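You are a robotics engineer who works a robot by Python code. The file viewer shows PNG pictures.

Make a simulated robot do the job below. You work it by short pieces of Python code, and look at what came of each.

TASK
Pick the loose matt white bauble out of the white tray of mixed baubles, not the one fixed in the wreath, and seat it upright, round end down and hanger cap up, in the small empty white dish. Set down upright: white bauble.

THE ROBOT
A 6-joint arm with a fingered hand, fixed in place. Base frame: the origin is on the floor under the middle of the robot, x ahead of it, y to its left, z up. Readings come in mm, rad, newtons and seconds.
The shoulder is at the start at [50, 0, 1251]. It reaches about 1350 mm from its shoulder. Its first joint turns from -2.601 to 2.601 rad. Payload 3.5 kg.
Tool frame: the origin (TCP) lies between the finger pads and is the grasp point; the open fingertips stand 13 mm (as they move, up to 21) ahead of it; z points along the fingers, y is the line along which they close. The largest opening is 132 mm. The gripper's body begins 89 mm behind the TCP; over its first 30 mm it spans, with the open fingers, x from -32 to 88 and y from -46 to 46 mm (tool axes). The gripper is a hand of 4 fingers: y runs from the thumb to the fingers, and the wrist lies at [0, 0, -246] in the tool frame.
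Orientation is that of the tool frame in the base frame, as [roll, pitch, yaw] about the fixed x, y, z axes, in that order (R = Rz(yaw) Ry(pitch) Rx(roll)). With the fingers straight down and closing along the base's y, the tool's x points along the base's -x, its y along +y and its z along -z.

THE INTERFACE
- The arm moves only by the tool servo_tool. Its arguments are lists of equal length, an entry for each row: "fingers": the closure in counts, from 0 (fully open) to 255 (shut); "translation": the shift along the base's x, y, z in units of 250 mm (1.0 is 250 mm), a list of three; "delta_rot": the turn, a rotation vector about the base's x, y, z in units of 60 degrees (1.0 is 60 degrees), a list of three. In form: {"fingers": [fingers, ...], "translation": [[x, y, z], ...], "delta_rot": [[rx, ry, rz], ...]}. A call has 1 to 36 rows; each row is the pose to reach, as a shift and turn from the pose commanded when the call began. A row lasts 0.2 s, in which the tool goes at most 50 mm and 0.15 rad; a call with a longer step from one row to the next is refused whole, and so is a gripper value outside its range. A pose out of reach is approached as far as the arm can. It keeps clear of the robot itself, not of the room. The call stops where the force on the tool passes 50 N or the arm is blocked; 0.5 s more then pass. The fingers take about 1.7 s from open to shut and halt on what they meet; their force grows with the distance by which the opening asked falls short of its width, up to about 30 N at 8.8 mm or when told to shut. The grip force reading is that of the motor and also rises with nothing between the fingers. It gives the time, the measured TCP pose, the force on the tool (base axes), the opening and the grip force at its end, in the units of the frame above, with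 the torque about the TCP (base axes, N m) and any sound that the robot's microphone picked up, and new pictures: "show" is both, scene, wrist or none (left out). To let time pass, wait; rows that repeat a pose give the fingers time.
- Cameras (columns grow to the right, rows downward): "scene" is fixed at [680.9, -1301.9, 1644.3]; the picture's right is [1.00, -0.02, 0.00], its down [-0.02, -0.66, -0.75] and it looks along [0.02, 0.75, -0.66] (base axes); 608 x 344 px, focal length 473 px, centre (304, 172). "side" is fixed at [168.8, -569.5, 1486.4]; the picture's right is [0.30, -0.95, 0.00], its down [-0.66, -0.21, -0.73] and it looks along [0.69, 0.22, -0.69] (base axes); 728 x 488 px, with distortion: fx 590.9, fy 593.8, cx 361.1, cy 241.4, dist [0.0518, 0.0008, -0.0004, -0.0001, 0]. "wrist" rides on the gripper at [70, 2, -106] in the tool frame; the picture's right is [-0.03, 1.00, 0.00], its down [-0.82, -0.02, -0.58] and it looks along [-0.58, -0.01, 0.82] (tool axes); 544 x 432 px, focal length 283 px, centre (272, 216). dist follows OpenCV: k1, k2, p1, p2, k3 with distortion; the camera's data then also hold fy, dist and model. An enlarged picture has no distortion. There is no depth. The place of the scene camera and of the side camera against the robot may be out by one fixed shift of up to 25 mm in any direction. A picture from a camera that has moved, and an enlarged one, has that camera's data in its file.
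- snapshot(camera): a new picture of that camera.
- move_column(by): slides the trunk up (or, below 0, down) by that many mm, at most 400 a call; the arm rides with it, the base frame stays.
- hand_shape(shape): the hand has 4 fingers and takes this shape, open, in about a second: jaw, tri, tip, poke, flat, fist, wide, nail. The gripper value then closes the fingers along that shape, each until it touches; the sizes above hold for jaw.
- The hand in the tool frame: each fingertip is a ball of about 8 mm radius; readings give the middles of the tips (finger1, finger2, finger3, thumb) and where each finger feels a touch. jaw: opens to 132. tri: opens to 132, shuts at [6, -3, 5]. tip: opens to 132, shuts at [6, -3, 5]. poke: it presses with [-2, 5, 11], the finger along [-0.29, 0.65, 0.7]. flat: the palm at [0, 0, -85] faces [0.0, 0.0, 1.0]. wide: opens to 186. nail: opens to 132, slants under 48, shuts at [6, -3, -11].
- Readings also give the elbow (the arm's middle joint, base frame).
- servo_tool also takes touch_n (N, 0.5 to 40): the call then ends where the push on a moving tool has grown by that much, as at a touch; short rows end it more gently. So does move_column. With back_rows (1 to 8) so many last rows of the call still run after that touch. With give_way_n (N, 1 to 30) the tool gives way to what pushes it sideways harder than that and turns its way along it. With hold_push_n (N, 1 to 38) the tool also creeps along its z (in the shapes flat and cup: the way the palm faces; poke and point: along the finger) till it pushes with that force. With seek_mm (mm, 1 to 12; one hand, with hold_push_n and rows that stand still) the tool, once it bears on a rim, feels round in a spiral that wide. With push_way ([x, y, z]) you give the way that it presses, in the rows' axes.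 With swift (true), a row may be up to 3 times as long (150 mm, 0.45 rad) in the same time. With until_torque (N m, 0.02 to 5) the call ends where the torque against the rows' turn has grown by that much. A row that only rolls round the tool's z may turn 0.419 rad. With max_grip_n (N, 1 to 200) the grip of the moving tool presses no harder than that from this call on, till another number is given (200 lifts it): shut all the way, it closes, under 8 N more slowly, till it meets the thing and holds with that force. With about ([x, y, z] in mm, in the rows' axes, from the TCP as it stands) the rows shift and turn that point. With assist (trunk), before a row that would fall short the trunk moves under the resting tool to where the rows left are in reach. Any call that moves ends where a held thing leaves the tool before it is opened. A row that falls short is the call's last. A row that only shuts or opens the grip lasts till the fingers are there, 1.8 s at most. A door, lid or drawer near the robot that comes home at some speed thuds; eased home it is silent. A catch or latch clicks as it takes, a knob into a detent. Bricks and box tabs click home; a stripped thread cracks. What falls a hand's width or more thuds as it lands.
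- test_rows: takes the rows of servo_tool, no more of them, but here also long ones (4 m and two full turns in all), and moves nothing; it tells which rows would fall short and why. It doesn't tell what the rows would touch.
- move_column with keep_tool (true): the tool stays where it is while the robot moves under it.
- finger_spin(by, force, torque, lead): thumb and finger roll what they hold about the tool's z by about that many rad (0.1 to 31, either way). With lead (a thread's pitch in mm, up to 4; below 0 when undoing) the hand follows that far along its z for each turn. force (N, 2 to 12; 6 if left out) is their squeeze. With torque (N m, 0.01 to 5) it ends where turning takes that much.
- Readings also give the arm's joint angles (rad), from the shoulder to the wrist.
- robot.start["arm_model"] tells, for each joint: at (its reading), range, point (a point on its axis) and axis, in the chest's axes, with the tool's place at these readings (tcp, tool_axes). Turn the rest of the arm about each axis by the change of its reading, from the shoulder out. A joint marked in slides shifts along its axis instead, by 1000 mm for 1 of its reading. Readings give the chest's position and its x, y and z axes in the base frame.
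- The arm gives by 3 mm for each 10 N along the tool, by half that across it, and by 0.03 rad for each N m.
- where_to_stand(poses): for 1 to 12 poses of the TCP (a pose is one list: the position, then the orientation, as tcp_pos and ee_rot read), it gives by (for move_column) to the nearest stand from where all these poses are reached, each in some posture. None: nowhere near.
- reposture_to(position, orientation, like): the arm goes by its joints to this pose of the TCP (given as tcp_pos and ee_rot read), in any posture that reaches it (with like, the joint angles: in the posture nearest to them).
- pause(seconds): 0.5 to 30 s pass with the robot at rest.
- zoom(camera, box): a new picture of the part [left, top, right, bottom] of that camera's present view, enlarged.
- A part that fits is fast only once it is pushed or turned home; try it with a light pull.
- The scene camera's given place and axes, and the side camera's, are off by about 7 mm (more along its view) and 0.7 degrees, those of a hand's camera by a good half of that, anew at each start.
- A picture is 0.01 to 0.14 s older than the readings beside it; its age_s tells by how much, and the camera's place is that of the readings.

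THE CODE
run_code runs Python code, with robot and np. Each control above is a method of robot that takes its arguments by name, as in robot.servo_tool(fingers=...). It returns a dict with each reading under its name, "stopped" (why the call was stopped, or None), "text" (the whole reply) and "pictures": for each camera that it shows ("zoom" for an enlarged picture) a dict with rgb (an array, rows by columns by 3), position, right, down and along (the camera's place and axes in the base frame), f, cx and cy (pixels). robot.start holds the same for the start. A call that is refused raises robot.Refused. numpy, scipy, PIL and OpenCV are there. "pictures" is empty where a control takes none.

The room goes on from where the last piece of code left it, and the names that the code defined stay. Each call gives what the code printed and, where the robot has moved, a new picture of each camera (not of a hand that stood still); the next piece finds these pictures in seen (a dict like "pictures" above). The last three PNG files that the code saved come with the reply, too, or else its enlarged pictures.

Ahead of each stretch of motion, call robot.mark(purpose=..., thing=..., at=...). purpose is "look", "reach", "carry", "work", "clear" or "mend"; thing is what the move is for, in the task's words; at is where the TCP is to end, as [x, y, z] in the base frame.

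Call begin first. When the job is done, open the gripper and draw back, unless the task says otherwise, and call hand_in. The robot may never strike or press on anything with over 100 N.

Request:
begin()

```text
The code runs in /workdir/runs/start0.
time_s: 0.0
tcp_pos: [699.4, 24.9, 1004.5]
ee_rot: [3.141, -0.001, 3.141]
force: [-0.1, 0.0, 0.5]
ft_torque: [0.01, -0.01, 0.01]
grip_width: 131.9
finger_force: 0.2
shape: jaw
fingertips: [[18.8, 74.3, 5.1], [-17.7, 73.0, 5.2], [-18.0, -73.7, 5.2], [18.5, -73.8, 5.4]]
joint angles: [-0.038, 0.0, 0.086, 0.086, 0.0, -1.571, -1.532]
elbow: [598.0, 22.5, 1249.3]
trunk travel left (down, up): [-916.0, 54.0]
chest position: [0.5, -0.4, 1250.6]
chest axes: [[1.0, 0.0002, 0.0], [-0.0002, 1.0, 0.0], [0.0, 0.0, 1.0]]
at 0 s; pictures: scene, wrist, side
```

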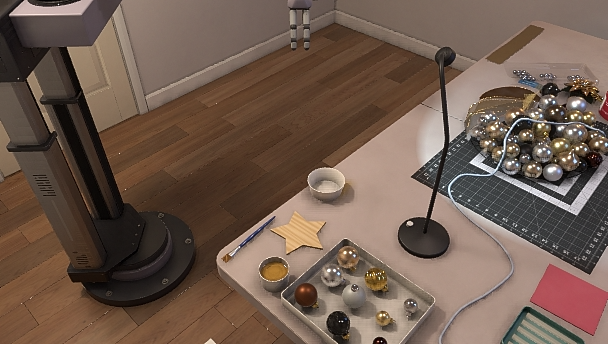

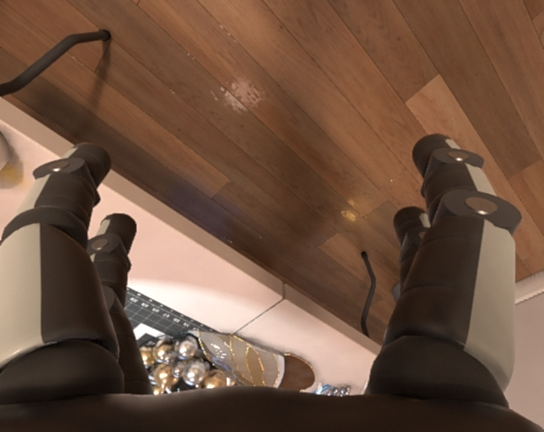

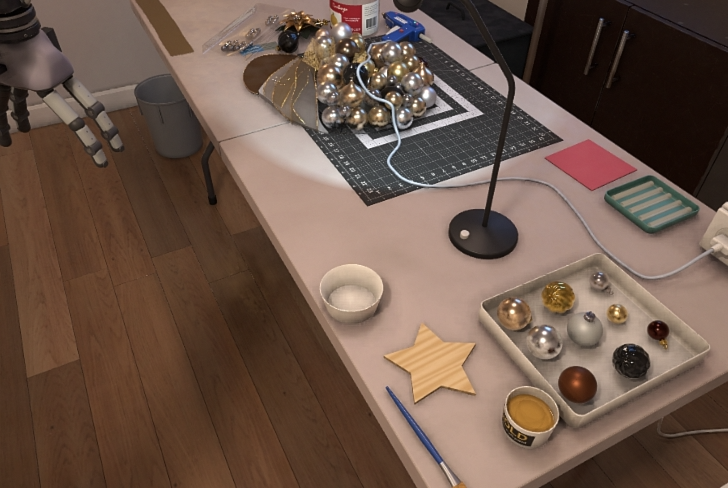

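```python
from PIL import Image
print(robot.start.keys())
for k,v in robot.start['pictures'].items():
    print(k,{a:(b if a!='rgb' else b.shape) for a,b in v.items()})
print(robot.start['arm_model'])
Z={}
Z['side_b']=robot.zoom(camera='side',box=[524,280,644,380])['pictures']['zoom']
Z['scene_b']=robot.zoom(camera='scene',box=[310,260,410,330])['pictures']['zoom']
Z['side_d']=robot.zoom(camera='side',box=[292,245,412,335])['pictures']['zoom']
for k,v in Z.items():
    print(k,{a:(b if a!='rgb' else b.shape) for a,b in v.items()})
    Image.fromarray(v['rgb']).save(k+'.png')
```

```text
dict_keys(['stopped', 'text', 'time_s', 'tcp_pos', 'ee_rot', 'force', 'ft_torque', 'grip_width', 'finger_force', 'shape', 'fingertips', 'joint angles', 'elbow', 'trunk travel left (down, up)', 'chest position', 'chest axes', 'pictures', 'arm_model'])
scene {'position': array([  680.9, -1301.9,  1644.3]), 'right': array([ 0.9997, -0.0236,  0.    ]), 'down': array([-0.0156, -0.6585, -0.7524]), 'along': array([ 0.0178,  0.7522, -0.6587]), 'f': 472.6, 'cx': 304.0, 'cy': 172.0, 'age_s': 0.117, 'rgb': (344, 608, 3)}
wrist {'position': array([ 629.3,   28.1, 1111.1]), 'right': array([2.520e-02, 9.997e-01, 9.000e-04]), 'down': array([ 0.8153, -0.021 ,  0.5787]), 'along': array([ 0.5785, -0.0139, -0.8155]), 'f': 283.2, 'cx': 272.0, 'cy': 216.0, 'age_s': 0.103, 'rgb': (432, 544, 3)}
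side {'position': array([ 168.8, -569.5, 1486.4]), 'right': array([ 0.2994, -0.9541,  0.    ]), 'down': array([-0.6565, -0.206 , -0.7256]), 'along': array([ 0.6923,  0.2173, -0.6881]), 'f': 590.9, 'cx': 361.1, 'cy': 241.4, 'fy': 593.8, 'dist': array([ 0.0518,  0.0008, -0.0004, -0.0001,  0.    ]), 'model': 'radial', 'age_s': 0.095, 'rgb': (488, 728, 3)}
{'at': [-0.03892, 0.0, 0.085, 0.085, 0.0, -1.5708, -1.53205], 'range': [[-2.56563, 2.56563], [0.0, 0.0], [0.0, 0.31416], [0.0, 0.31416], [-2.86234, 2.86234], [-2.00713, 2.00713], [-3.00197, 3.00197]], 'point': [[50.0, 0.0, -110.0], [50.0, 0.0, 0.0], [494.7, 17.3, 0.0], [599.6, 21.4, 0.0], [599.6, 21.4, 0.0], [699.5, 25.3, 0.0], [699.5, 25.3, -65.0]], 'axis': [[0.0, 0.0, -1.0], [0.0, 0.0, 0.0], [0.9993, 0.0389, 0.0], [0.9993, 0.0389, 0.0], [0.9993, 0.0389, 0.0], [0.0389, -0.9992, 0.0], [-0.0001, 0.0, -1.0]], 'slides': [False, False, True, True, False, False, False], 'tcp': [699.5, 25.3, -246.4], 'tool_axes': [[-1.0, -0.0002, 0.0001], [-0.0002, 1.0, 0.0], [-0.0001, 0.0, -1.0]]}
side_b {'position': array([ 168.8, -569.5, 1486.4]), 'right': array([ 0.2994, -0.9541,  0.    ]), 'down': array([-0.6565, -0.206 , -0.7256]), 'along': array([ 0.6923,  0.2173, -0.6881]), 'f': 2894.7, 'cx': -717.5, 'cy': -186.4, 'age_s': 0.095, 'rgb': (485, 728, 3)}
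scene_b {'position': array([  680.9, -1301.9,  1644.3]), 'right': array([ 0.9997, -0.0236,  0.    ]), 'down': array([-0.0156, -0.6585, -0.7524]), 'along': array([ 0.0178,  0.7522, -0.6587]), 'f': 2322.3, 'cx': 28.8, 'cy': -432.5, 'age_s': 0.117, 'rgb': (344, 608, 3)}
side_d {'position': array([ 168.8, -569.5, 1486.4]), 'right': array([ 0.2994, -0.9541,  0.    ]), 'down': array([-0.6565, -0.206 , -0.7256]), 'along': array([ 0.6923,  0.2173, -0.6881]), 'f': 3205.5, 'cx': 413.2, 'cy': -19.3, 'age_s': 0.095, 'rgb': (485, 728, 3)}
at 0 s; pictures: side_b.png, scene_b.png, side_d.png
```

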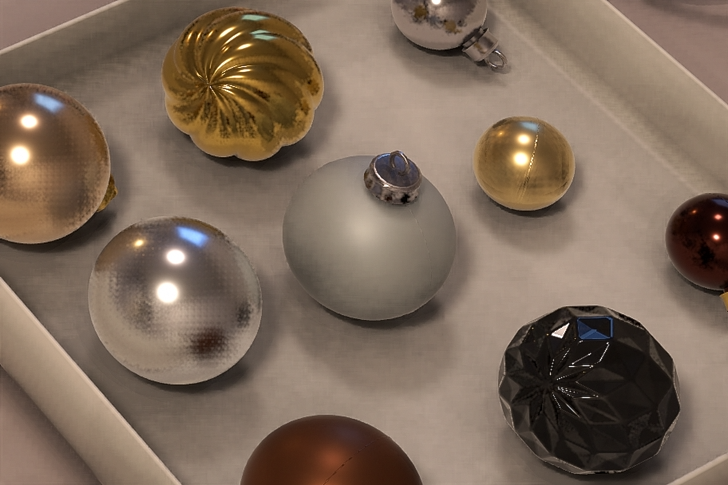

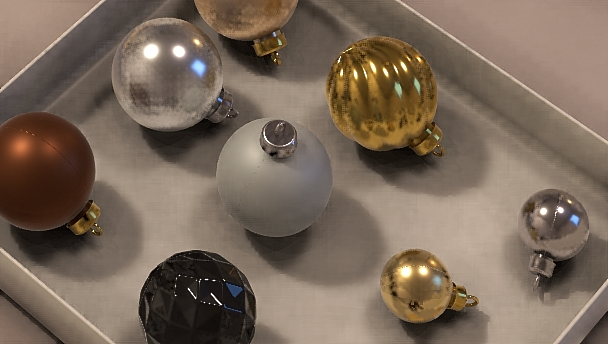

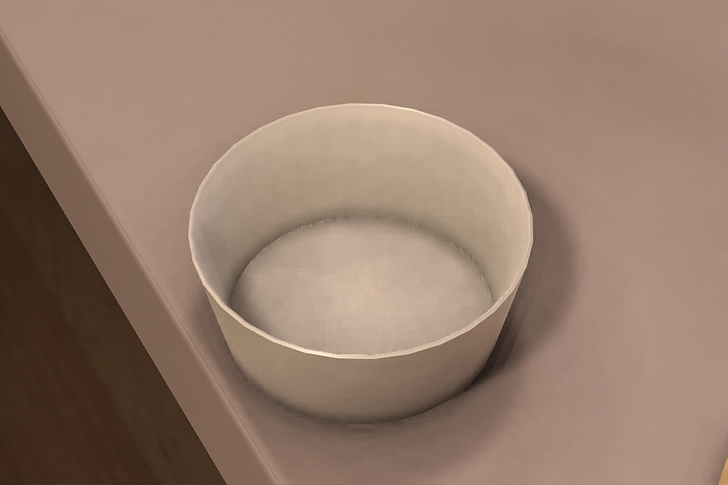

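```python
Z['scene_d']=robot.zoom(camera='scene',box=[280,155,380,215])['pictures']['zoom']
Z['scene_t']=robot.zoom(camera='scene',box=[250,220,460,344])['pictures']['zoom']
Z['side_t']=robot.zoom(camera='side',box=[460,240,728,440])['pictures']['zoom']
for k in ['scene_d','scene_t','side_t']:
    v=Z[k]
    print(k,{a:(b if a!='rgb' else b.shape) for a,b in v.items() if a in('f','cx','cy','rgb')})
    Image.fromarray(v['rgb']).save(k+'.png')
import cv2
def ray(c,u,v):
    if 'dist' in c and c.get('dist') is not None:
        K=np.array([[c['f'],0,c['cx']],[0,c['fy'],c['cy']],[0,0,1]])
        x,y=cv2.undistortPoints(np.array([[[u,v]]],float),K,np.array(c['dist']))[0,0]
    else:
        x=(u-c['cx'])/c['f'];y=(v-c['cy'])/c['f']
    d=np.array(c['along'])+x*np.array(c['right'])+y*np.array(c['down'])
    return np.array(c['position'],float),d/np.linalg.norm(d)
def tri(*rs):
    A=np.zeros((3,3));b=np.zeros(3)
    for o,d in rs:
        M=np.eye(3)-np.outer(d,d);A+=M;b+=M@o
    p=np.linalg.solve(A,b)
    return p.round(1),[round(float(np.linalg.norm(np.cross(p-o,d))),1) for o,d in rs]
def onz(r,z):
    o,d=r;return o+d*(z-o[2])/d[2]
def proj(c,p):
    q=np.array(p)-c['position'];z=q@c['along']
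    return np.array([c['cx']+c['f']*(q@c['right'])/z,c['cy']+c['f']*(q@c['down'])/z])
sb,cb=Z['side_b'],Z['scene_b']
print('white',tri(ray(sb,370,237),ray(cb,274.5,178)))
print('cap',tri(ray(sb,395,170),ray(cb,279,133)))
print('silver',tri(ray(sb,175,300),ray(cb,167,74)))
print('gold',tri(ray(sb,243,84),ray(cb,382,94)))
print('sgold',tri(ray(sb,524,163),ray(cb,417,286)))
print('black',tri(ray(sb,590,390),ray(cb,197,308)))
```

```text
scene_d {'f': 2709.4, 'cx': 154.9, 'cy': 97.5, 'rgb': (344, 608, 3)}
scene_t {'f': 1311.0, 'cx': 162.5, 'cy': -133.2, 'rgb': (344, 608, 3)}
side_t {'f': 1450.9, 'cx': -176.1, 'cy': 3.3, 'rgb': (485, 728, 3)}
white (array([ 800.5, -721.2,  780.1]), [1.3, 1.3])
cap (array([ 800.3, -720.5,  812.1]), [1.2, 1.2])
silver (array([ 757.5, -665.9,  780.9]), [1.3, 1.3])
gold (array([ 852.8, -679.3,  780.6]), [1.8, 1.8])
sgold (array([ 856.2, -769.1,  769.4]), [1.8, 1.8])
black (array([ 761.3, -784.3,  781.1]), [2.0, 2.0])
at 0 s; pictures: scene_d.png, scene_t.png, side_t.png
```

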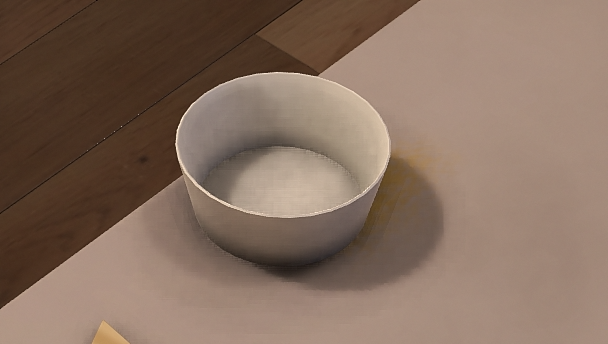

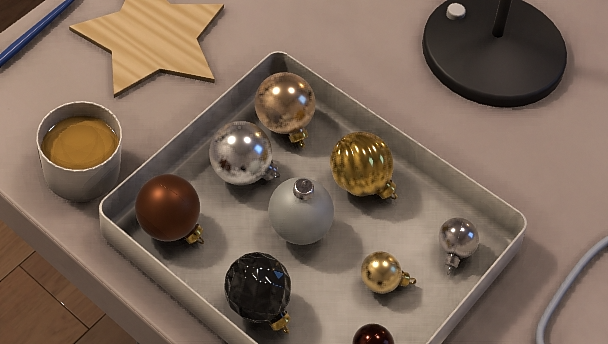

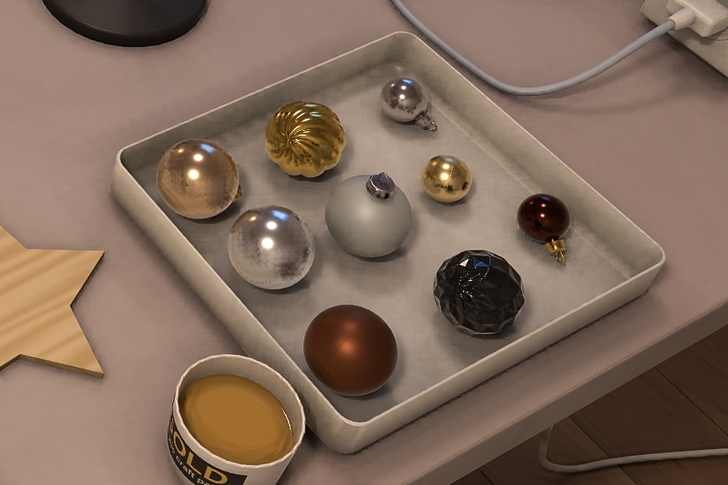

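```python
from scipy.optimize import least_squares
sd,cd,st,ct=Z['side_d'],Z['scene_d'],Z['side_t'],Z['scene_t']
def circfit(data,p0):
    def res(p):
        out=[]
        for c,pts in data:
            for u,v in pts:
                q=onz(ray(c,u,v),p[2]);out.append(np.hypot(q[0]-p[0],q[1]-p[1])-p[3])
        return out
    s=least_squares(res,p0);return s.x.round(1),np.round(s.fun,1)
print('rim',circfit([(sd,[(189,232),(533,228),(361,103),(350,359),(240,139),(482,139),(240,322),(480,323)]),(cd,[(176,146),(391,145),(283,72),(283,217),(210,91),(355,91),(210,198),(356,199)])],[740,-400,790,45]))
print('floor',circfit([(sd,[(361,216),(230,300),(493,297),(280,236),(442,236)]),(cd,[(283,146),(210,171),(355,175),(245,152),(322,153)])],[740,-400,750,35]))
for n,a,b in [('white',(368,215),(301,211)),('brown',(350,350),(168,208)),('rose',(198,179),(285,103)),('ssilver',(405,101),(459,238)),('corner1',(120,152),(278,52)),('corner2',(404,32),(526,220)),('corner4',(348,425),(100,212)),('star1',(104,251),(224,4)),('star2',(103,376),(114,95))]:
    print(n,tri(ray(st,*a),ray(ct,*b)))
W=np.array([800.5,-721.2,780.1])
for c,r in((sb,84),(cb,57.5)):
    print(r/c['f']*((W-c['position'])@c['along']))
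S0=robot.start['pictures']
print('lampbase',tri(ray(S0['side'],485,225),ray(S0['scene'],425,230)))
print('lampknee',tri(ray(S0['side'],512,86),ray(S0['scene'],447,145)))
Z['scene_l']=robot.zoom(camera='scene',box=[340,30,560,260])['pictures']['zoom']
Z['side_l']=robot.zoom(camera='side',box=[340,0,620,270])['pictures']['zoom']
for k in ['scene_l','side_l']:
    Image.fromarray(Z[k]['rgb']).save(k+'.png')
```

```text
rim (array([ 761.9, -366.8,  795.5,   50.1]), array([-0.9,  0.4, -1.7,  1.1, -1.1, -0.8, -0. ,  1.3, -1.1,  1.1,  1.4,
       -0.8, -0.4,  2.2, -0.2, -0.3]))
floor (array([ 762.2, -366.1,  756.9,   39.5]), array([-2.3, -0.9,  1. , -1.7, -1.2,  0.9,  0. ,  2.5, -0.4,  2.1]))
white (array([ 800.5, -720.7,  780.1]), [1.1, 1.1])
brown (array([ 698.3, -715. ,  779.4]), [1.0, 1.0])
rose (array([ 797.6, -617.4,  781.3]), [1.6, 1.6])
ssilver (array([ 919. , -742.1,  769.7]), [2.8, 2.8])
corner1 (array([ 796.5, -567.9,  789.4]), [0.4, 0.4])
corner2 (array([ 969.4, -736.7,  784.8]), [2.0, 2.0])
corner4 (array([ 647. , -716.8,  780.5]), [0.5, 0.5])
star1 (array([ 732.1, -556.9,  808.6]), [28.1, 28.1])
star2 (array([ 655.5, -584.8,  756. ]), [1.2, 1.2])
25.837146688776045
24.962471558368858
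lampbase (array([ 989.7, -542.5,  781.8]), [4.3, 4.3])
lampknee (array([ 991.8, -544.2, 1048.4]), [0.1, 0.1])
at 0 s; pictures: scene_l.png, side_l.png
```

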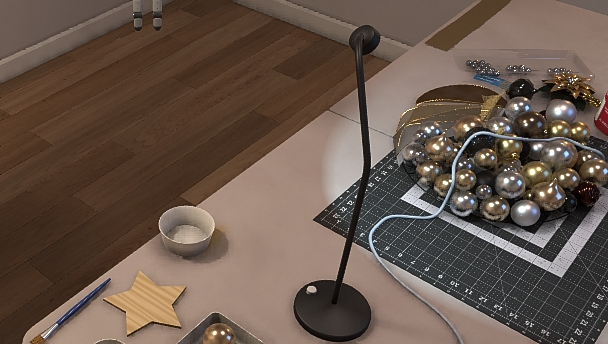

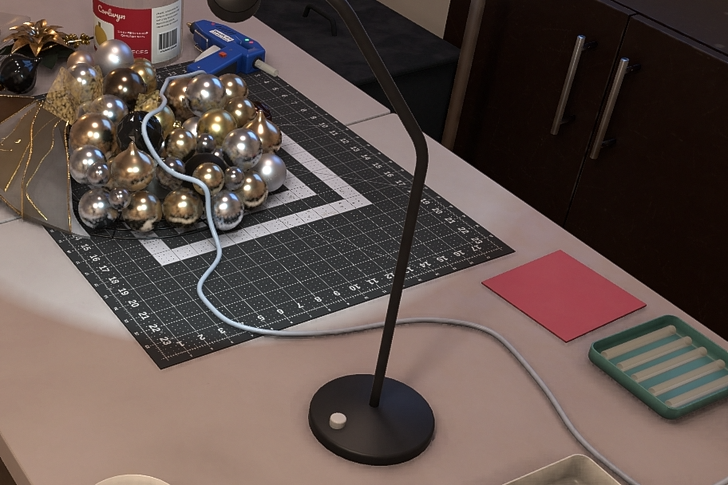

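```python
Z['scene_h']=robot.zoom(camera='scene',box=[250,0,350,60])['pictures']['zoom']
Z['side_h']=robot.zoom(camera='side',box=[0,50,180,180])['pictures']['zoom']
from scipy.spatial.transform import Rotation as Rot
def Rm(r): return Rot.from_euler('xyz',r['ee_rot']).as_matrix()
def tips(r): return np.array(r['tcp_pos'])+np.array(r['fingertips'])@Rm(r).T
T=tips(robot.start);print(T)
for k in ['scene_h','side_h']:
    im=Z[k]['rgb'].copy()
    for t in T:
        u,v=proj(Z[k],t);print(k,round(u,1),round(v,1), 8*Z[k]['f']/((t-Z[k]['position'])@Z[k]['along']))
        cv2.circle(im,(int(u),int(v)),2,(0,255,0),-1)
    im=(255*(im/255.)**0.6).astype(np.uint8)
    Image.fromarray(im).resize((im.shape[1]*2,im.shape[0]*2),Image.LANCZOS).save(k+'.png')
P0=np.array(robot.start['tcp_pos'])
for yaw in (38,-51,-142):
  for z in (1004.5,880):
    d=(np.array([800,-721,z])-P0)/250
    print(yaw,z,robot.test_rows(fingers=[120],translation=[d.tolist()],delta_rot=[[0,0,yaw/60]])['text'])
print(robot.where_to_stand(poses=[[800,-721,790,3.141,0,2.25],[762,-366,790,3.141,0,2.25],[800,-721,880,3.141,0,2.25]])['text'])
```

```text
[[680.63899268  99.21414131 999.46283758]
 [717.13809684  97.89256925 999.3255672 ]
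 [717.35106743 -48.80755697 999.23832497]
 [680.85083284 -48.88580644 999.07476583]]
scene_h 265.8 184.5 14.658601612904443
scene_h 332.8 185.1 14.661119871294687
scene_h 340.5 312.0 15.842972599962117
scene_h 268.2 313.2 15.84993326050437
side_h 75.3 389.3 21.36862366254275
side_h 144.7 337.5 20.745415383802527
side_h 474.8 404.3 21.53879503323163
side_h 416.6 461.6 22.214064825200758
38 1004.5 every row is in reach
fingertips at the last pose, as now bent (base frame): [[740.0, -673.0, 999.0], [769.0, -651.0, 999.0], [860.0, -768.0, 999.0], [831.0, -790.0, 999.0]]
38 880 would fall short: row 1 (row 1: the arm can't take that pose from this posture; short by 751.0 mm and 0.663 rad; no clear posture reaches the last pose from here; with assist the robot looks for a place from which the rows are in reach)
fingertips at the last pose, as now bent (base frame): [[740.0, -673.0, 875.0], [769.0, -651.0, 875.0], [860.0, -768.0, 875.0], [831.0, -790.0, 875.0]]
-51 1004.5 every row is in reach
fingertips at the last pose, as now bent (base frame): [[846.0, -660.0, 999.0], [869.0, -688.0, 999.0], [754.0, -781.0, 999.0], [731.0, -753.0, 999.0]]
-51 880 would fall short: row 1 (row 1: the arm can't take that pose from this posture; short by 751.0 mm and 0.873 rad; no clear posture reaches the last pose from here; with assist the robot looks for a place from which the rows are in reach)
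fingertips at the last pose, as now bent (base frame): [[846.0, -660.0, 875.0], [869.0, -688.0, 875.0], [754.0, -781.0, 875.0], [731.0, -753.0, 875.0]]
-142 1004.5 every row is in reach
fingertips at the last pose, as now bent (base frame): [[860.0, -768.0, 999.0], [831.0, -790.0, 999.0], [740.0, -673.0, 999.0], [769.0, -651.0, 999.0]]
-142 880 would fall short: row 1 (row 1: the arm can't take that pose from this posture; short by 752.0 mm and 2.443 rad; no clear posture reaches the last pose from here; with assist the robot looks for a place from which the rows are in reach)
fingertips at the last pose, as now bent (base frame): [[860.0, -768.0, 875.0], [831.0, -790.0, 875.0], [740.0, -673.0, 875.0], [769.0, -651.0, 875.0]]
by: None
at 0 s; pictures: scene, wrist, side, scene_h.png, side_h.png
```

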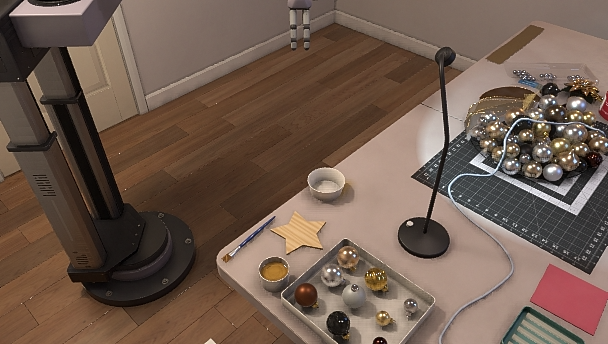

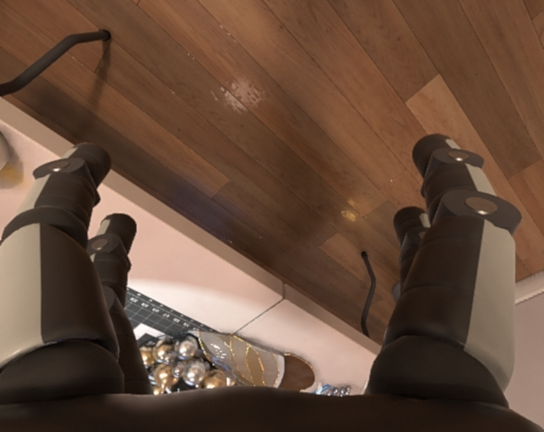

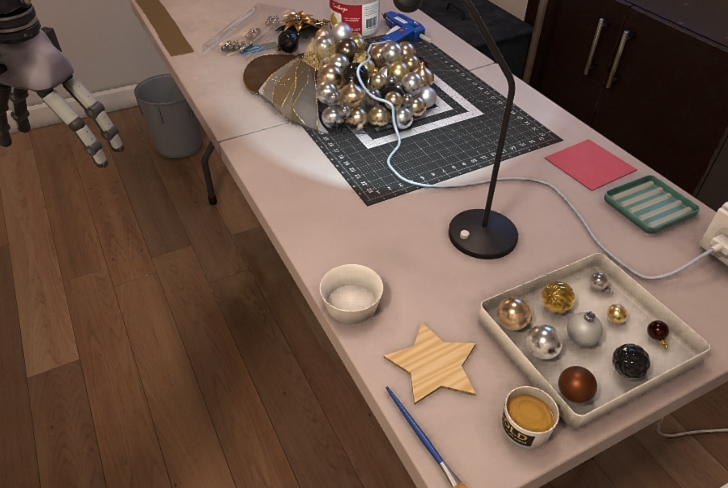

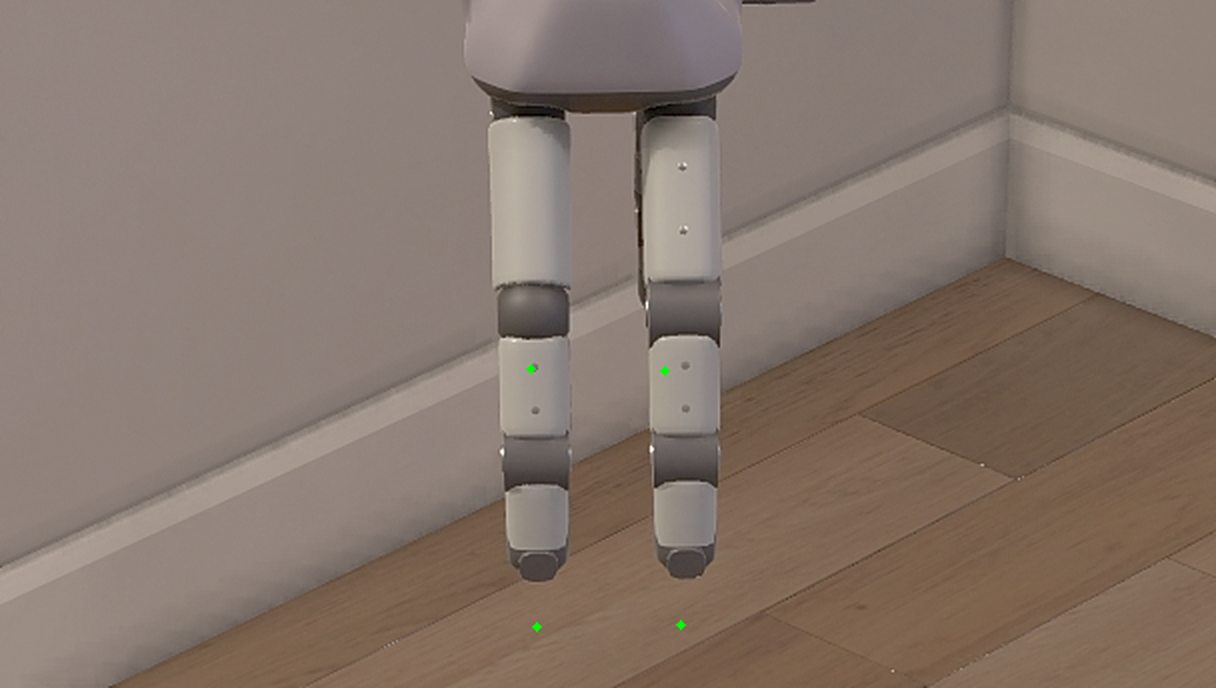

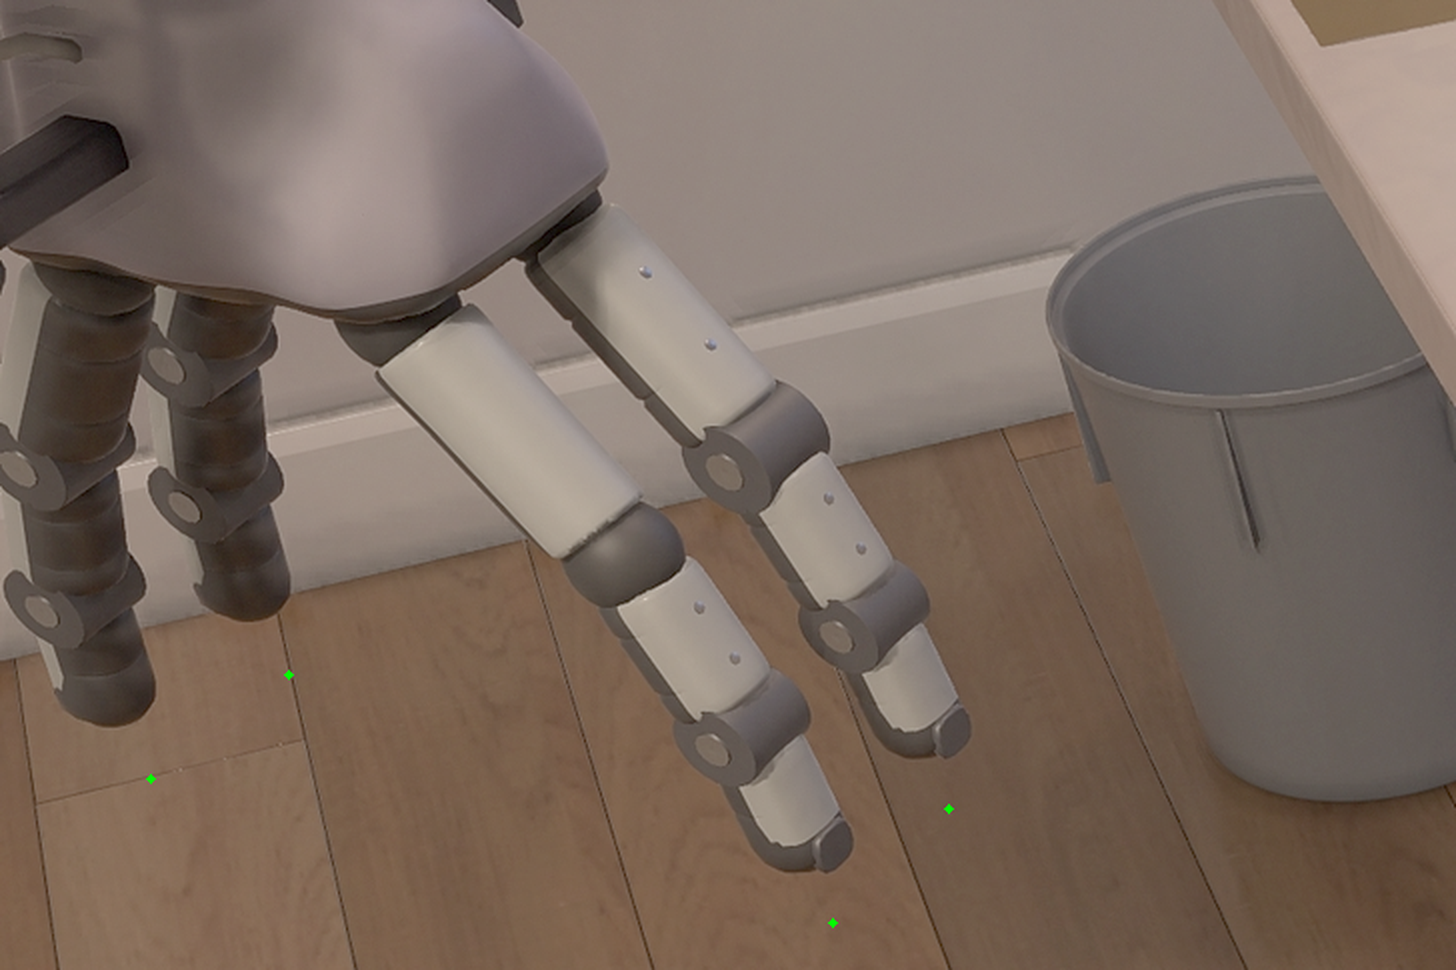

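```python
sh,ch=Z['side_h'],Z['scene_h']
a,_=tri(ray(sh,797/2,826/2),ray(ch,538/2,549/2));print(a,_,T[3]-a)
b,_=tri(ray(sh,915/2,712/2),ray(ch,685/2,547/2));print(b,_,T[2]-b)
SH=((T[3]-a)+(T[2]-b))/2;print(SH)
for t in T: print(proj(sh,t-SH)*2)
for z in (990,970,950,930,900):
    d=(np.array([800,-721,z])-P0)/250
    print(z,robot.test_rows(fingers=[120],translation=[d.tolist()],delta_rot=[[0,0,-51/60]])['text'])
for z in (765,790,820,860):
    print(z,robot.where_to_stand(poses=[[800,-721,z,np.pi,0,2.25]])['text'])
print(robot.where_to_stand(poses=[[800,-721,765,np.pi,0,2.25],[800,-721,830,np.pi,0,2.25]])['text'])
```

```text
[ 681.6  -47.9 1019.7] [0.0, 0.0] [ -0.74916716  -0.98580644 -20.62523417]
[ 718.4  -47.3 1019.6] [0.1, 0.1] [ -1.04893257  -1.50755697 -20.36167503]
[ -0.89904987  -1.2466817  -20.4934546 ]
[104.02011654 682.84710529]
[246.31020278 580.48664071]
[915.62373424 712.72814268]
[796.17452759 826.18200278]
990 would fall short: row 1 (row 1: the arm can't take that pose from this posture; short by 624.0 mm and 0.733 rad; no clear posture reaches the last pose from here; with assist the robot looks for a place from which the rows are in reach)
fingertips at the last pose, as now bent (base frame): [[846.0, -660.0, 985.0], [869.0, -688.0, 985.0], [754.0, -781.0, 985.0], [731.0, -753.0, 985.0]]
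970 would fall short: row 1 (row 1: the arm can't take that pose from this posture; short by 695.0 mm and 0.82 rad; no clear posture reaches the last pose from here; with assist the robot looks for a place from which the rows are in reach)
fingertips at the last pose, as now bent (base frame): [[846.0, -660.0, 965.0], [869.0, -688.0, 965.0], [754.0, -781.0, 965.0], [731.0, -753.0, 965.0]]
950 would fall short: row 1 (row 1: the arm can't take that pose from this posture; short by 719.0 mm and 0.855 rad; no clear posture reaches the last pose from here; with assist the robot looks for a place from which the rows are in reach)
fingertips at the last pose, as now bent (base frame): [[846.0, -660.0, 945.0], [869.0, -688.0, 945.0], [754.0, -781.0, 945.0], [731.0, -753.0, 945.0]]
930 would fall short: row 1 (row 1: the arm can't take that pose from this posture; short by 733.0 mm and 0.873 rad; no clear posture reaches the last pose from here; with assist the robot looks for a place from which the rows are in reach)
fingertips at the last pose, as now bent (base frame): [[846.0, -660.0, 925.0], [869.0, -688.0, 925.0], [754.0, -781.0, 925.0], [731.0, -753.0, 925.0]]
900 would fall short: row 1 (row 1: the arm can't take that pose from this posture; short by 748.0 mm and 0.873 rad; no clear posture reaches the last pose from here; with assist the robot looks for a place from which the rows are in reach)
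fingertips at the last pose, as now bent (base frame): [[846.0, -660.0, 895.0], [869.0, -688.0, 895.0], [754.0, -781.0, 895.0], [731.0, -753.0, 895.0]]
765 by: None
790 by: None
820 by: None
860 by: None
by: None
at 0 s; pictures: scene, wrist, side
```

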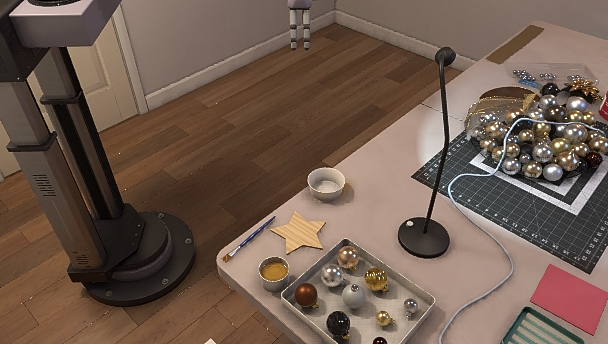

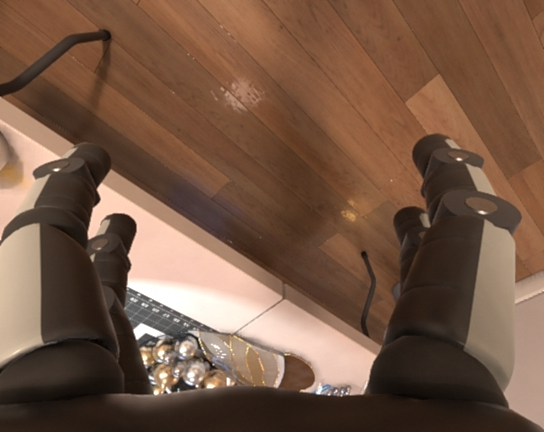

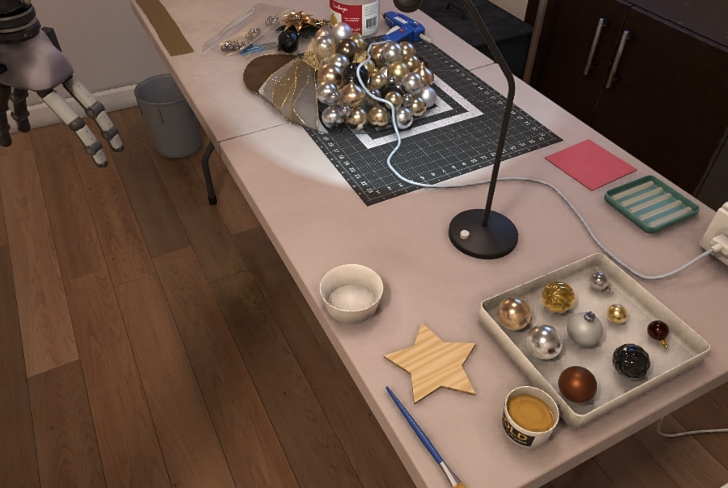

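```python
print('lamp head',tri(ray(Z['side_l'],233,-5),ray(Z['scene_l'],365,40)))
W=np.array([800.5,-721.0,780.1])
N={'silver':([757.5,-665.9,780.5],25.4),'gold':([852.8,-679.3,780.5],25.4),'sgold':([856.2,-769.1,769.4],15.5),'black':([761.3,-784.3,780.5],26),'rose':([797.6,-617.4,781],25.4),'brown':([698.3,-715,780],25.4)}
for n,uv,z,r in [('silvercap',(222,103),767,8),('silverloop',(235,113),761,3),('rosecap',(270,43),765,8),('goldcap',(428,140),765,8)]:
    p=onz(ray(cb,*uv),z);N[n]=(p,r);print(n,p.round(1))
for th in list(range(25,56,3))+list(range(110,146,3)):
    best=None
    for yo in np.arange(30,42,.5):
        t=np.radians(th);ey=np.array([np.cos(t),np.sin(t),0]);ex=np.array([-np.sin(t),np.cos(t),0])
        cl={'white':np.hypot(18.2,yo)-25.4-8.5}
        for n,(p,r) in N.items():
            cl[n]=min(np.linalg.norm(W+[0,0,3]+sx*18.2*ex+sy*yo*ey-np.array(p))-r-8.5 for sx in(1,-1) for sy in (1,-1))
        m=min(cl.values())
        if best is None or m>best[0]: best=(round(m,1),yo,sorted((round(v,1),k) for k,v in cl.items())[:3])
    print(th,best)
```

```text
lamp head (array([1009.3, -374.1, 1154.1]), [3.2, 3.2])
silvercap [ 783.5 -671.1  767. ]
silverloop [ 789.7 -672.4  761. ]
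rosecap [ 809.  -636.6  765. ]
goldcap [ 874.4 -691.7  765. ]
25 (np.float64(1.2), np.float64(30.0), [(np.float64(1.2), 'white'), (np.float64(1.3), 'gold'), (np.float64(5.0), 'black')])
28 (np.float64(1.6), np.float64(30.5), [(np.float64(1.6), 'white'), (np.float64(1.9), 'gold'), (np.float64(4.5), 'black')])
31 (np.float64(2.2), np.float64(31.5), [(np.float64(2.2), 'gold'), (np.float64(2.5), 'white'), (np.float64(3.7), 'black')])
34 (np.float64(2.9), np.float64(32.0), [(np.float64(2.9), 'white'), (np.float64(3.2), 'gold'), (np.float64(3.6), 'black')])
37 (np.float64(3.3), np.float64(32.5), [(np.float64(3.3), 'white'), (np.float64(3.5), 'black'), (np.float64(4.3), 'gold')])
40 (np.float64(3.6), np.float64(33.0), [(np.float64(3.6), 'black'), (np.float64(3.8), 'white'), (np.float64(3.9), 'gold')])
43 (np.float64(2.9), np.float64(32.0), [(np.float64(2.9), 'white'), (np.float64(3.2), 'gold'), (np.float64(5.4), 'black')])
46 (np.float64(2.3), np.float64(31.5), [(np.float64(2.3), 'gold'), (np.float64(2.5), 'white'), (np.float64(6.9), 'black')])
49 (np.float64(1.6), np.float64(30.5), [(np.float64(1.6), 'white'), (np.float64(2.0), 'gold'), (np.float64(9.0), 'black')])
52 (np.float64(1.2), np.float64(30.0), [(np.float64(1.2), 'white'), (np.float64(1.4), 'gold'), (np.float64(10.7), 'black')])
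55 (np.float64(0.4), np.float64(30.0), [(np.float64(0.4), 'gold'), (np.float64(1.2), 'white'), (np.float64(12.1), 'black')])
110 (np.float64(1.8), np.float64(31.0), [(np.float64(1.8), 'silver'), (np.float64(2.0), 'white'), (np.float64(8.6), 'black')])
113 (np.float64(2.2), np.float64(31.5), [(np.float64(2.2), 'silver'), (np.float64(2.5), 'white'), (np.float64(9.7), 'black')])
116 (np.float64(2.8), np.float64(32.0), [(np.float64(2.8), 'silver'), (np.float64(2.9), 'white'), (np.float64(11.0), 'black')])
119 (np.float64(3.3), np.float64(32.5), [(np.float64(3.3), 'white'), (np.float64(3.5), 'silver'), (np.float64(10.2), 'silvercap')])
122 (np.float64(3.8), np.float64(33.5), [(np.float64(3.8), 'silver'), (np.float64(4.2), 'white'), (np.float64(8.3), 'silvercap')])
125 (np.float64(4.7), np.float64(34.0), [(np.float64(4.7), 'white'), (np.float64(4.8), 'silver'), (np.float64(6.9), 'silvercap')])
128 (np.float64(5.4), np.float64(35.0), [(np.float64(5.4), 'silvercap'), (np.float64(5.5), 'silver'), (np.float64(5.5), 'white')])
131 (np.float64(4.7), np.float64(34.0), [(np.float64(4.7), 'white'), (np.float64(4.8), 'silver'), (np.float64(5.4), 'silvercap')])
134 (np.float64(3.8), np.float64(33.0), [(np.float64(3.8), 'white'), (np.float64(4.3), 'silver'), (np.float64(5.7), 'silvercap')])
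137 (np.float64(3.3), np.float64(32.5), [(np.float64(3.3), 'white'), (np.float64(3.4), 'silver'), (np.float64(5.8), 'silvercap')])
140 (np.float64(2.7), np.float64(32.0), [(np.float64(2.7), 'silver'), (np.float64(2.9), 'white'), (np.float64(6.2), 'silvercap')])
143 (np.float64(2.2), np.float64(31.5), [(np.float64(2.2), 'silver'), (np.float64(2.5), 'white'), (np.float64(6.7), 'silvercap')])
at 0 s; pictures: none, as the robot has not moved
```

```python
def brief(r):
    for k in ('stopped','time_s','tcp_pos','ee_rot','force','ft_torque','grip_width','finger_force','fingertips','joint angles'):
        print(k,r.get(k))
def rows(dp,drot,f0,f1,n):
    s=np.arange(1,n+1)/n;s=3*s**2-2*s**3
    return dict(fingers=[int(round(f0+(f1-f0)*x)) for x in s],translation=[(np.array(dp)*x/250).tolist() for x in s],delta_rot=[(np.array(drot)*x/60).tolist() for x in s])
Wb=W+SH;print(Wb)
rw=rows([Wb[0]-P0[0],Wb[1]-P0[1],0],[0,0,37],0,148,25)
t=robot.test_rows(**rw);print(t['text'])
if 'every row is in reach' in t['text']:
    robot.mark(purpose='reach',thing='loose matt white bauble',at=[float(Wb[0]),float(Wb[1]),float(Wb[2]+12)])
    r=robot.servo_tool(**rw);brief(r)
    if r['stopped'] is None:
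        r=robot.move_column(by=-165);print(r['text'])
```

```text
[ 799.60095013 -722.2466817   759.6065454 ]
every row is in reach
fingertips at the last pose, as now bent (base frame): [[741.0, -674.0, 999.0], [769.0, -652.0, 999.0], [859.0, -770.0, 999.0], [830.0, -792.0, 999.0]]
stopped None
time_s 5.5
tcp_pos [800.2, -721.4, 1005.1]
ee_rot [-3.141, -0.003, -2.498]
force [-0.4, -0.5, -0.6]
ft_torque [0.03, 0.0, 0.0]
grip_width 55.4
finger_force 0.1
fingertips [[17.8, 35.8, 4.6], [-17.2, 36.6, 5.0], [-18.2, -36.5, 4.9], [17.9, -36.1, 5.1]]
joint angles [0.766, 0.0, 0.281, 0.281, -0.003, -1.573, -2.978]
time_s: 7.9
tcp_pos: [799.1, -722.4, 839.8]
ee_rot: [-3.141, -0.004, -2.498]
force: [0.7, -0.5, 0.2]
ft_torque: [0.01, 0.0, 0.0]
grip_width: 55.4
finger_force: 0.0
shape: jaw
fingertips: [[17.8, 35.8, 4.6], [-17.2, 36.6, 5.0], [-18.2, -36.5, 4.9], [17.9, -36.1, 5.1]]
joint angles: [0.766, 0.0, 0.281, 0.281, -0.003, -1.573, -2.978]
elbow: [730.9, -652.5, 1085.2]
trunk travel left (down, up): [-751.0, 219.0]
chest position: [0.7, -0.2, 1085.2]
chest axes: [[1.0, 0.0, 0.0], [0.0, 1.0, 0.0], [0.0, 0.0, 1.0]]
at 8 s; pictures: scene, wrist, side
```

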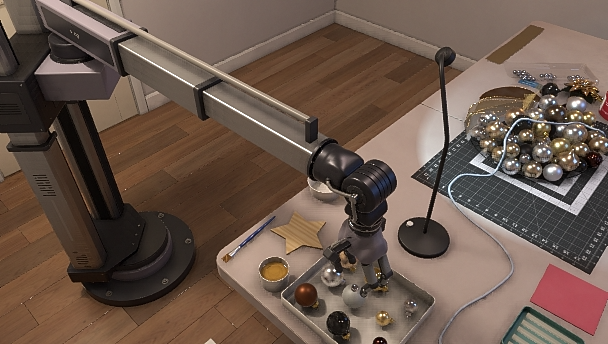

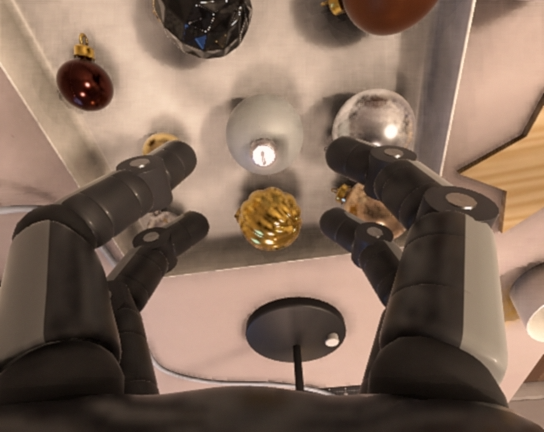

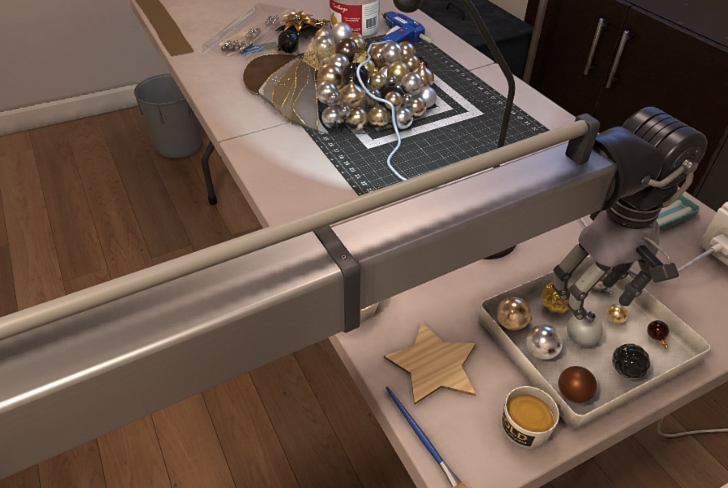

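```python
r1=r
Z['w1']=robot.zoom(camera='wrist',box=[140,70,420,270])['pictures']['zoom']
Z['s1']=robot.zoom(camera='side',box=[515,245,665,365])['pictures']['zoom']
Z['c1']=robot.zoom(camera='scene',box=[300,240,420,320])['pictures']['zoom']
T1=tips(r1);print(T1)
def save(k,pts=(),sc=2,g=0.7,shift=np.zeros(3),rad=()):
    c=Z[k];im=(255*(c['rgb']/255.)**g).astype(np.uint8)
    im=np.array(Image.fromarray(im).resize((im.shape[1]*sc,im.shape[0]*sc),Image.LANCZOS))
    for i,p in enumerate(pts):
        u,v=(proj(c,p-shift)+0)*sc;print(k,i,round(u,1),round(v,1))
        cv2.circle(im,(int(u),int(v)),2,(0,255,0),-1)
        if i<len(rad):
            q=p-shift-c['position'];d=np.linalg.norm(q);n=q/d
            e1=np.cross(n,[0,1,.3]);e1/=np.linalg.norm(e1);e2=np.cross(n,e1);R=rad[i]
            cen=p-shift-n*R*R/d;rr=R*np.sqrt(1-R*R/d/d)
            for a in np.linspace(0,2*np.pi,48,endpoint=False):
                uu,vv=proj(c,cen+rr*(np.cos(a)*e1+np.sin(a)*e2))*sc
                cv2.circle(im,(int(round(uu)),int(round(vv))),1,(0,255,0),-1)
    Image.fromarray(im).save(k+'.png')
save('w1',list(T1)+[Wb],rad=[8]*4+[25.4])
save('s1',list(T1)+[Wb],shift=SH,rad=[8]*4+[25.4])
save('c1',list(T1)+[Wb],shift=SH,rad=[8]*4+[25.4])
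for k in ('w1','s1','c1'): print({a:(b if a!='rgb' else b.shape) for a,b in Z[k].items()})
```

```text
[[ 763.36532278 -704.45646269  835.25002059]
 [ 790.88197856 -682.81526249  834.70955011]
 [ 835.54768592 -740.69077696  834.84887194]
 [ 806.42930109 -762.03384486  834.79303613]]
w1 0 830.4 412.5
w1 1 797.5 665.8
w1 2 223.3 684.5
w1 3 168.3 426.0
w1 4 506.4 329.8
s1 0 684.3 527.6
s1 1 561.2 384.6
s1 2 910.8 277.5
s1 3 1038.5 422.9
s1 4 686.4 670.4
c1 0 416.0 242.7
c1 1 522.0 169.7
c1 2 737.7 364.3
c1 3 623.4 444.8
c1 4 553.0 486.6
{'position': array([ 741.9, -761.5,  944.8]), 'right': array([-0.5782,  0.8158, -0.001 ]), 'down': array([0.6682, 0.4743, 0.5731]), 'along': array([ 0.468 ,  0.3308, -0.8195]), 'f': 550.3, 'cx': 256.5, 'cy': 305.4, 'age_s': 0.11, 'rgb': (432, 544, 3)}
{'position': array([ 168.8, -569.5, 1486.4]), 'right': array([ 0.2994, -0.9541,  0.    ]), 'down': array([-0.6565, -0.206 , -0.7256]), 'along': array([ 0.6923,  0.2173, -0.6881]), 'f': 2414.5, 'cx': -561.6, 'cy': -14.6, 'age_s': 0.102, 'rgb': (485, 728, 3)}
{'position': array([  680.9, -1301.9,  1644.3]), 'right': array([ 0.9997, -0.0236,  0.    ]), 'down': array([-0.0156, -0.6585, -0.7524]), 'along': array([ 0.0178,  0.7522, -0.6587]), 'f': 2032.0, 'cx': 63.2, 'cy': -292.4, 'age_s': 0.124, 'rgb': (344, 608, 3)}
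at 8 s; pictures: w1.png, s1.png, c1.png
```

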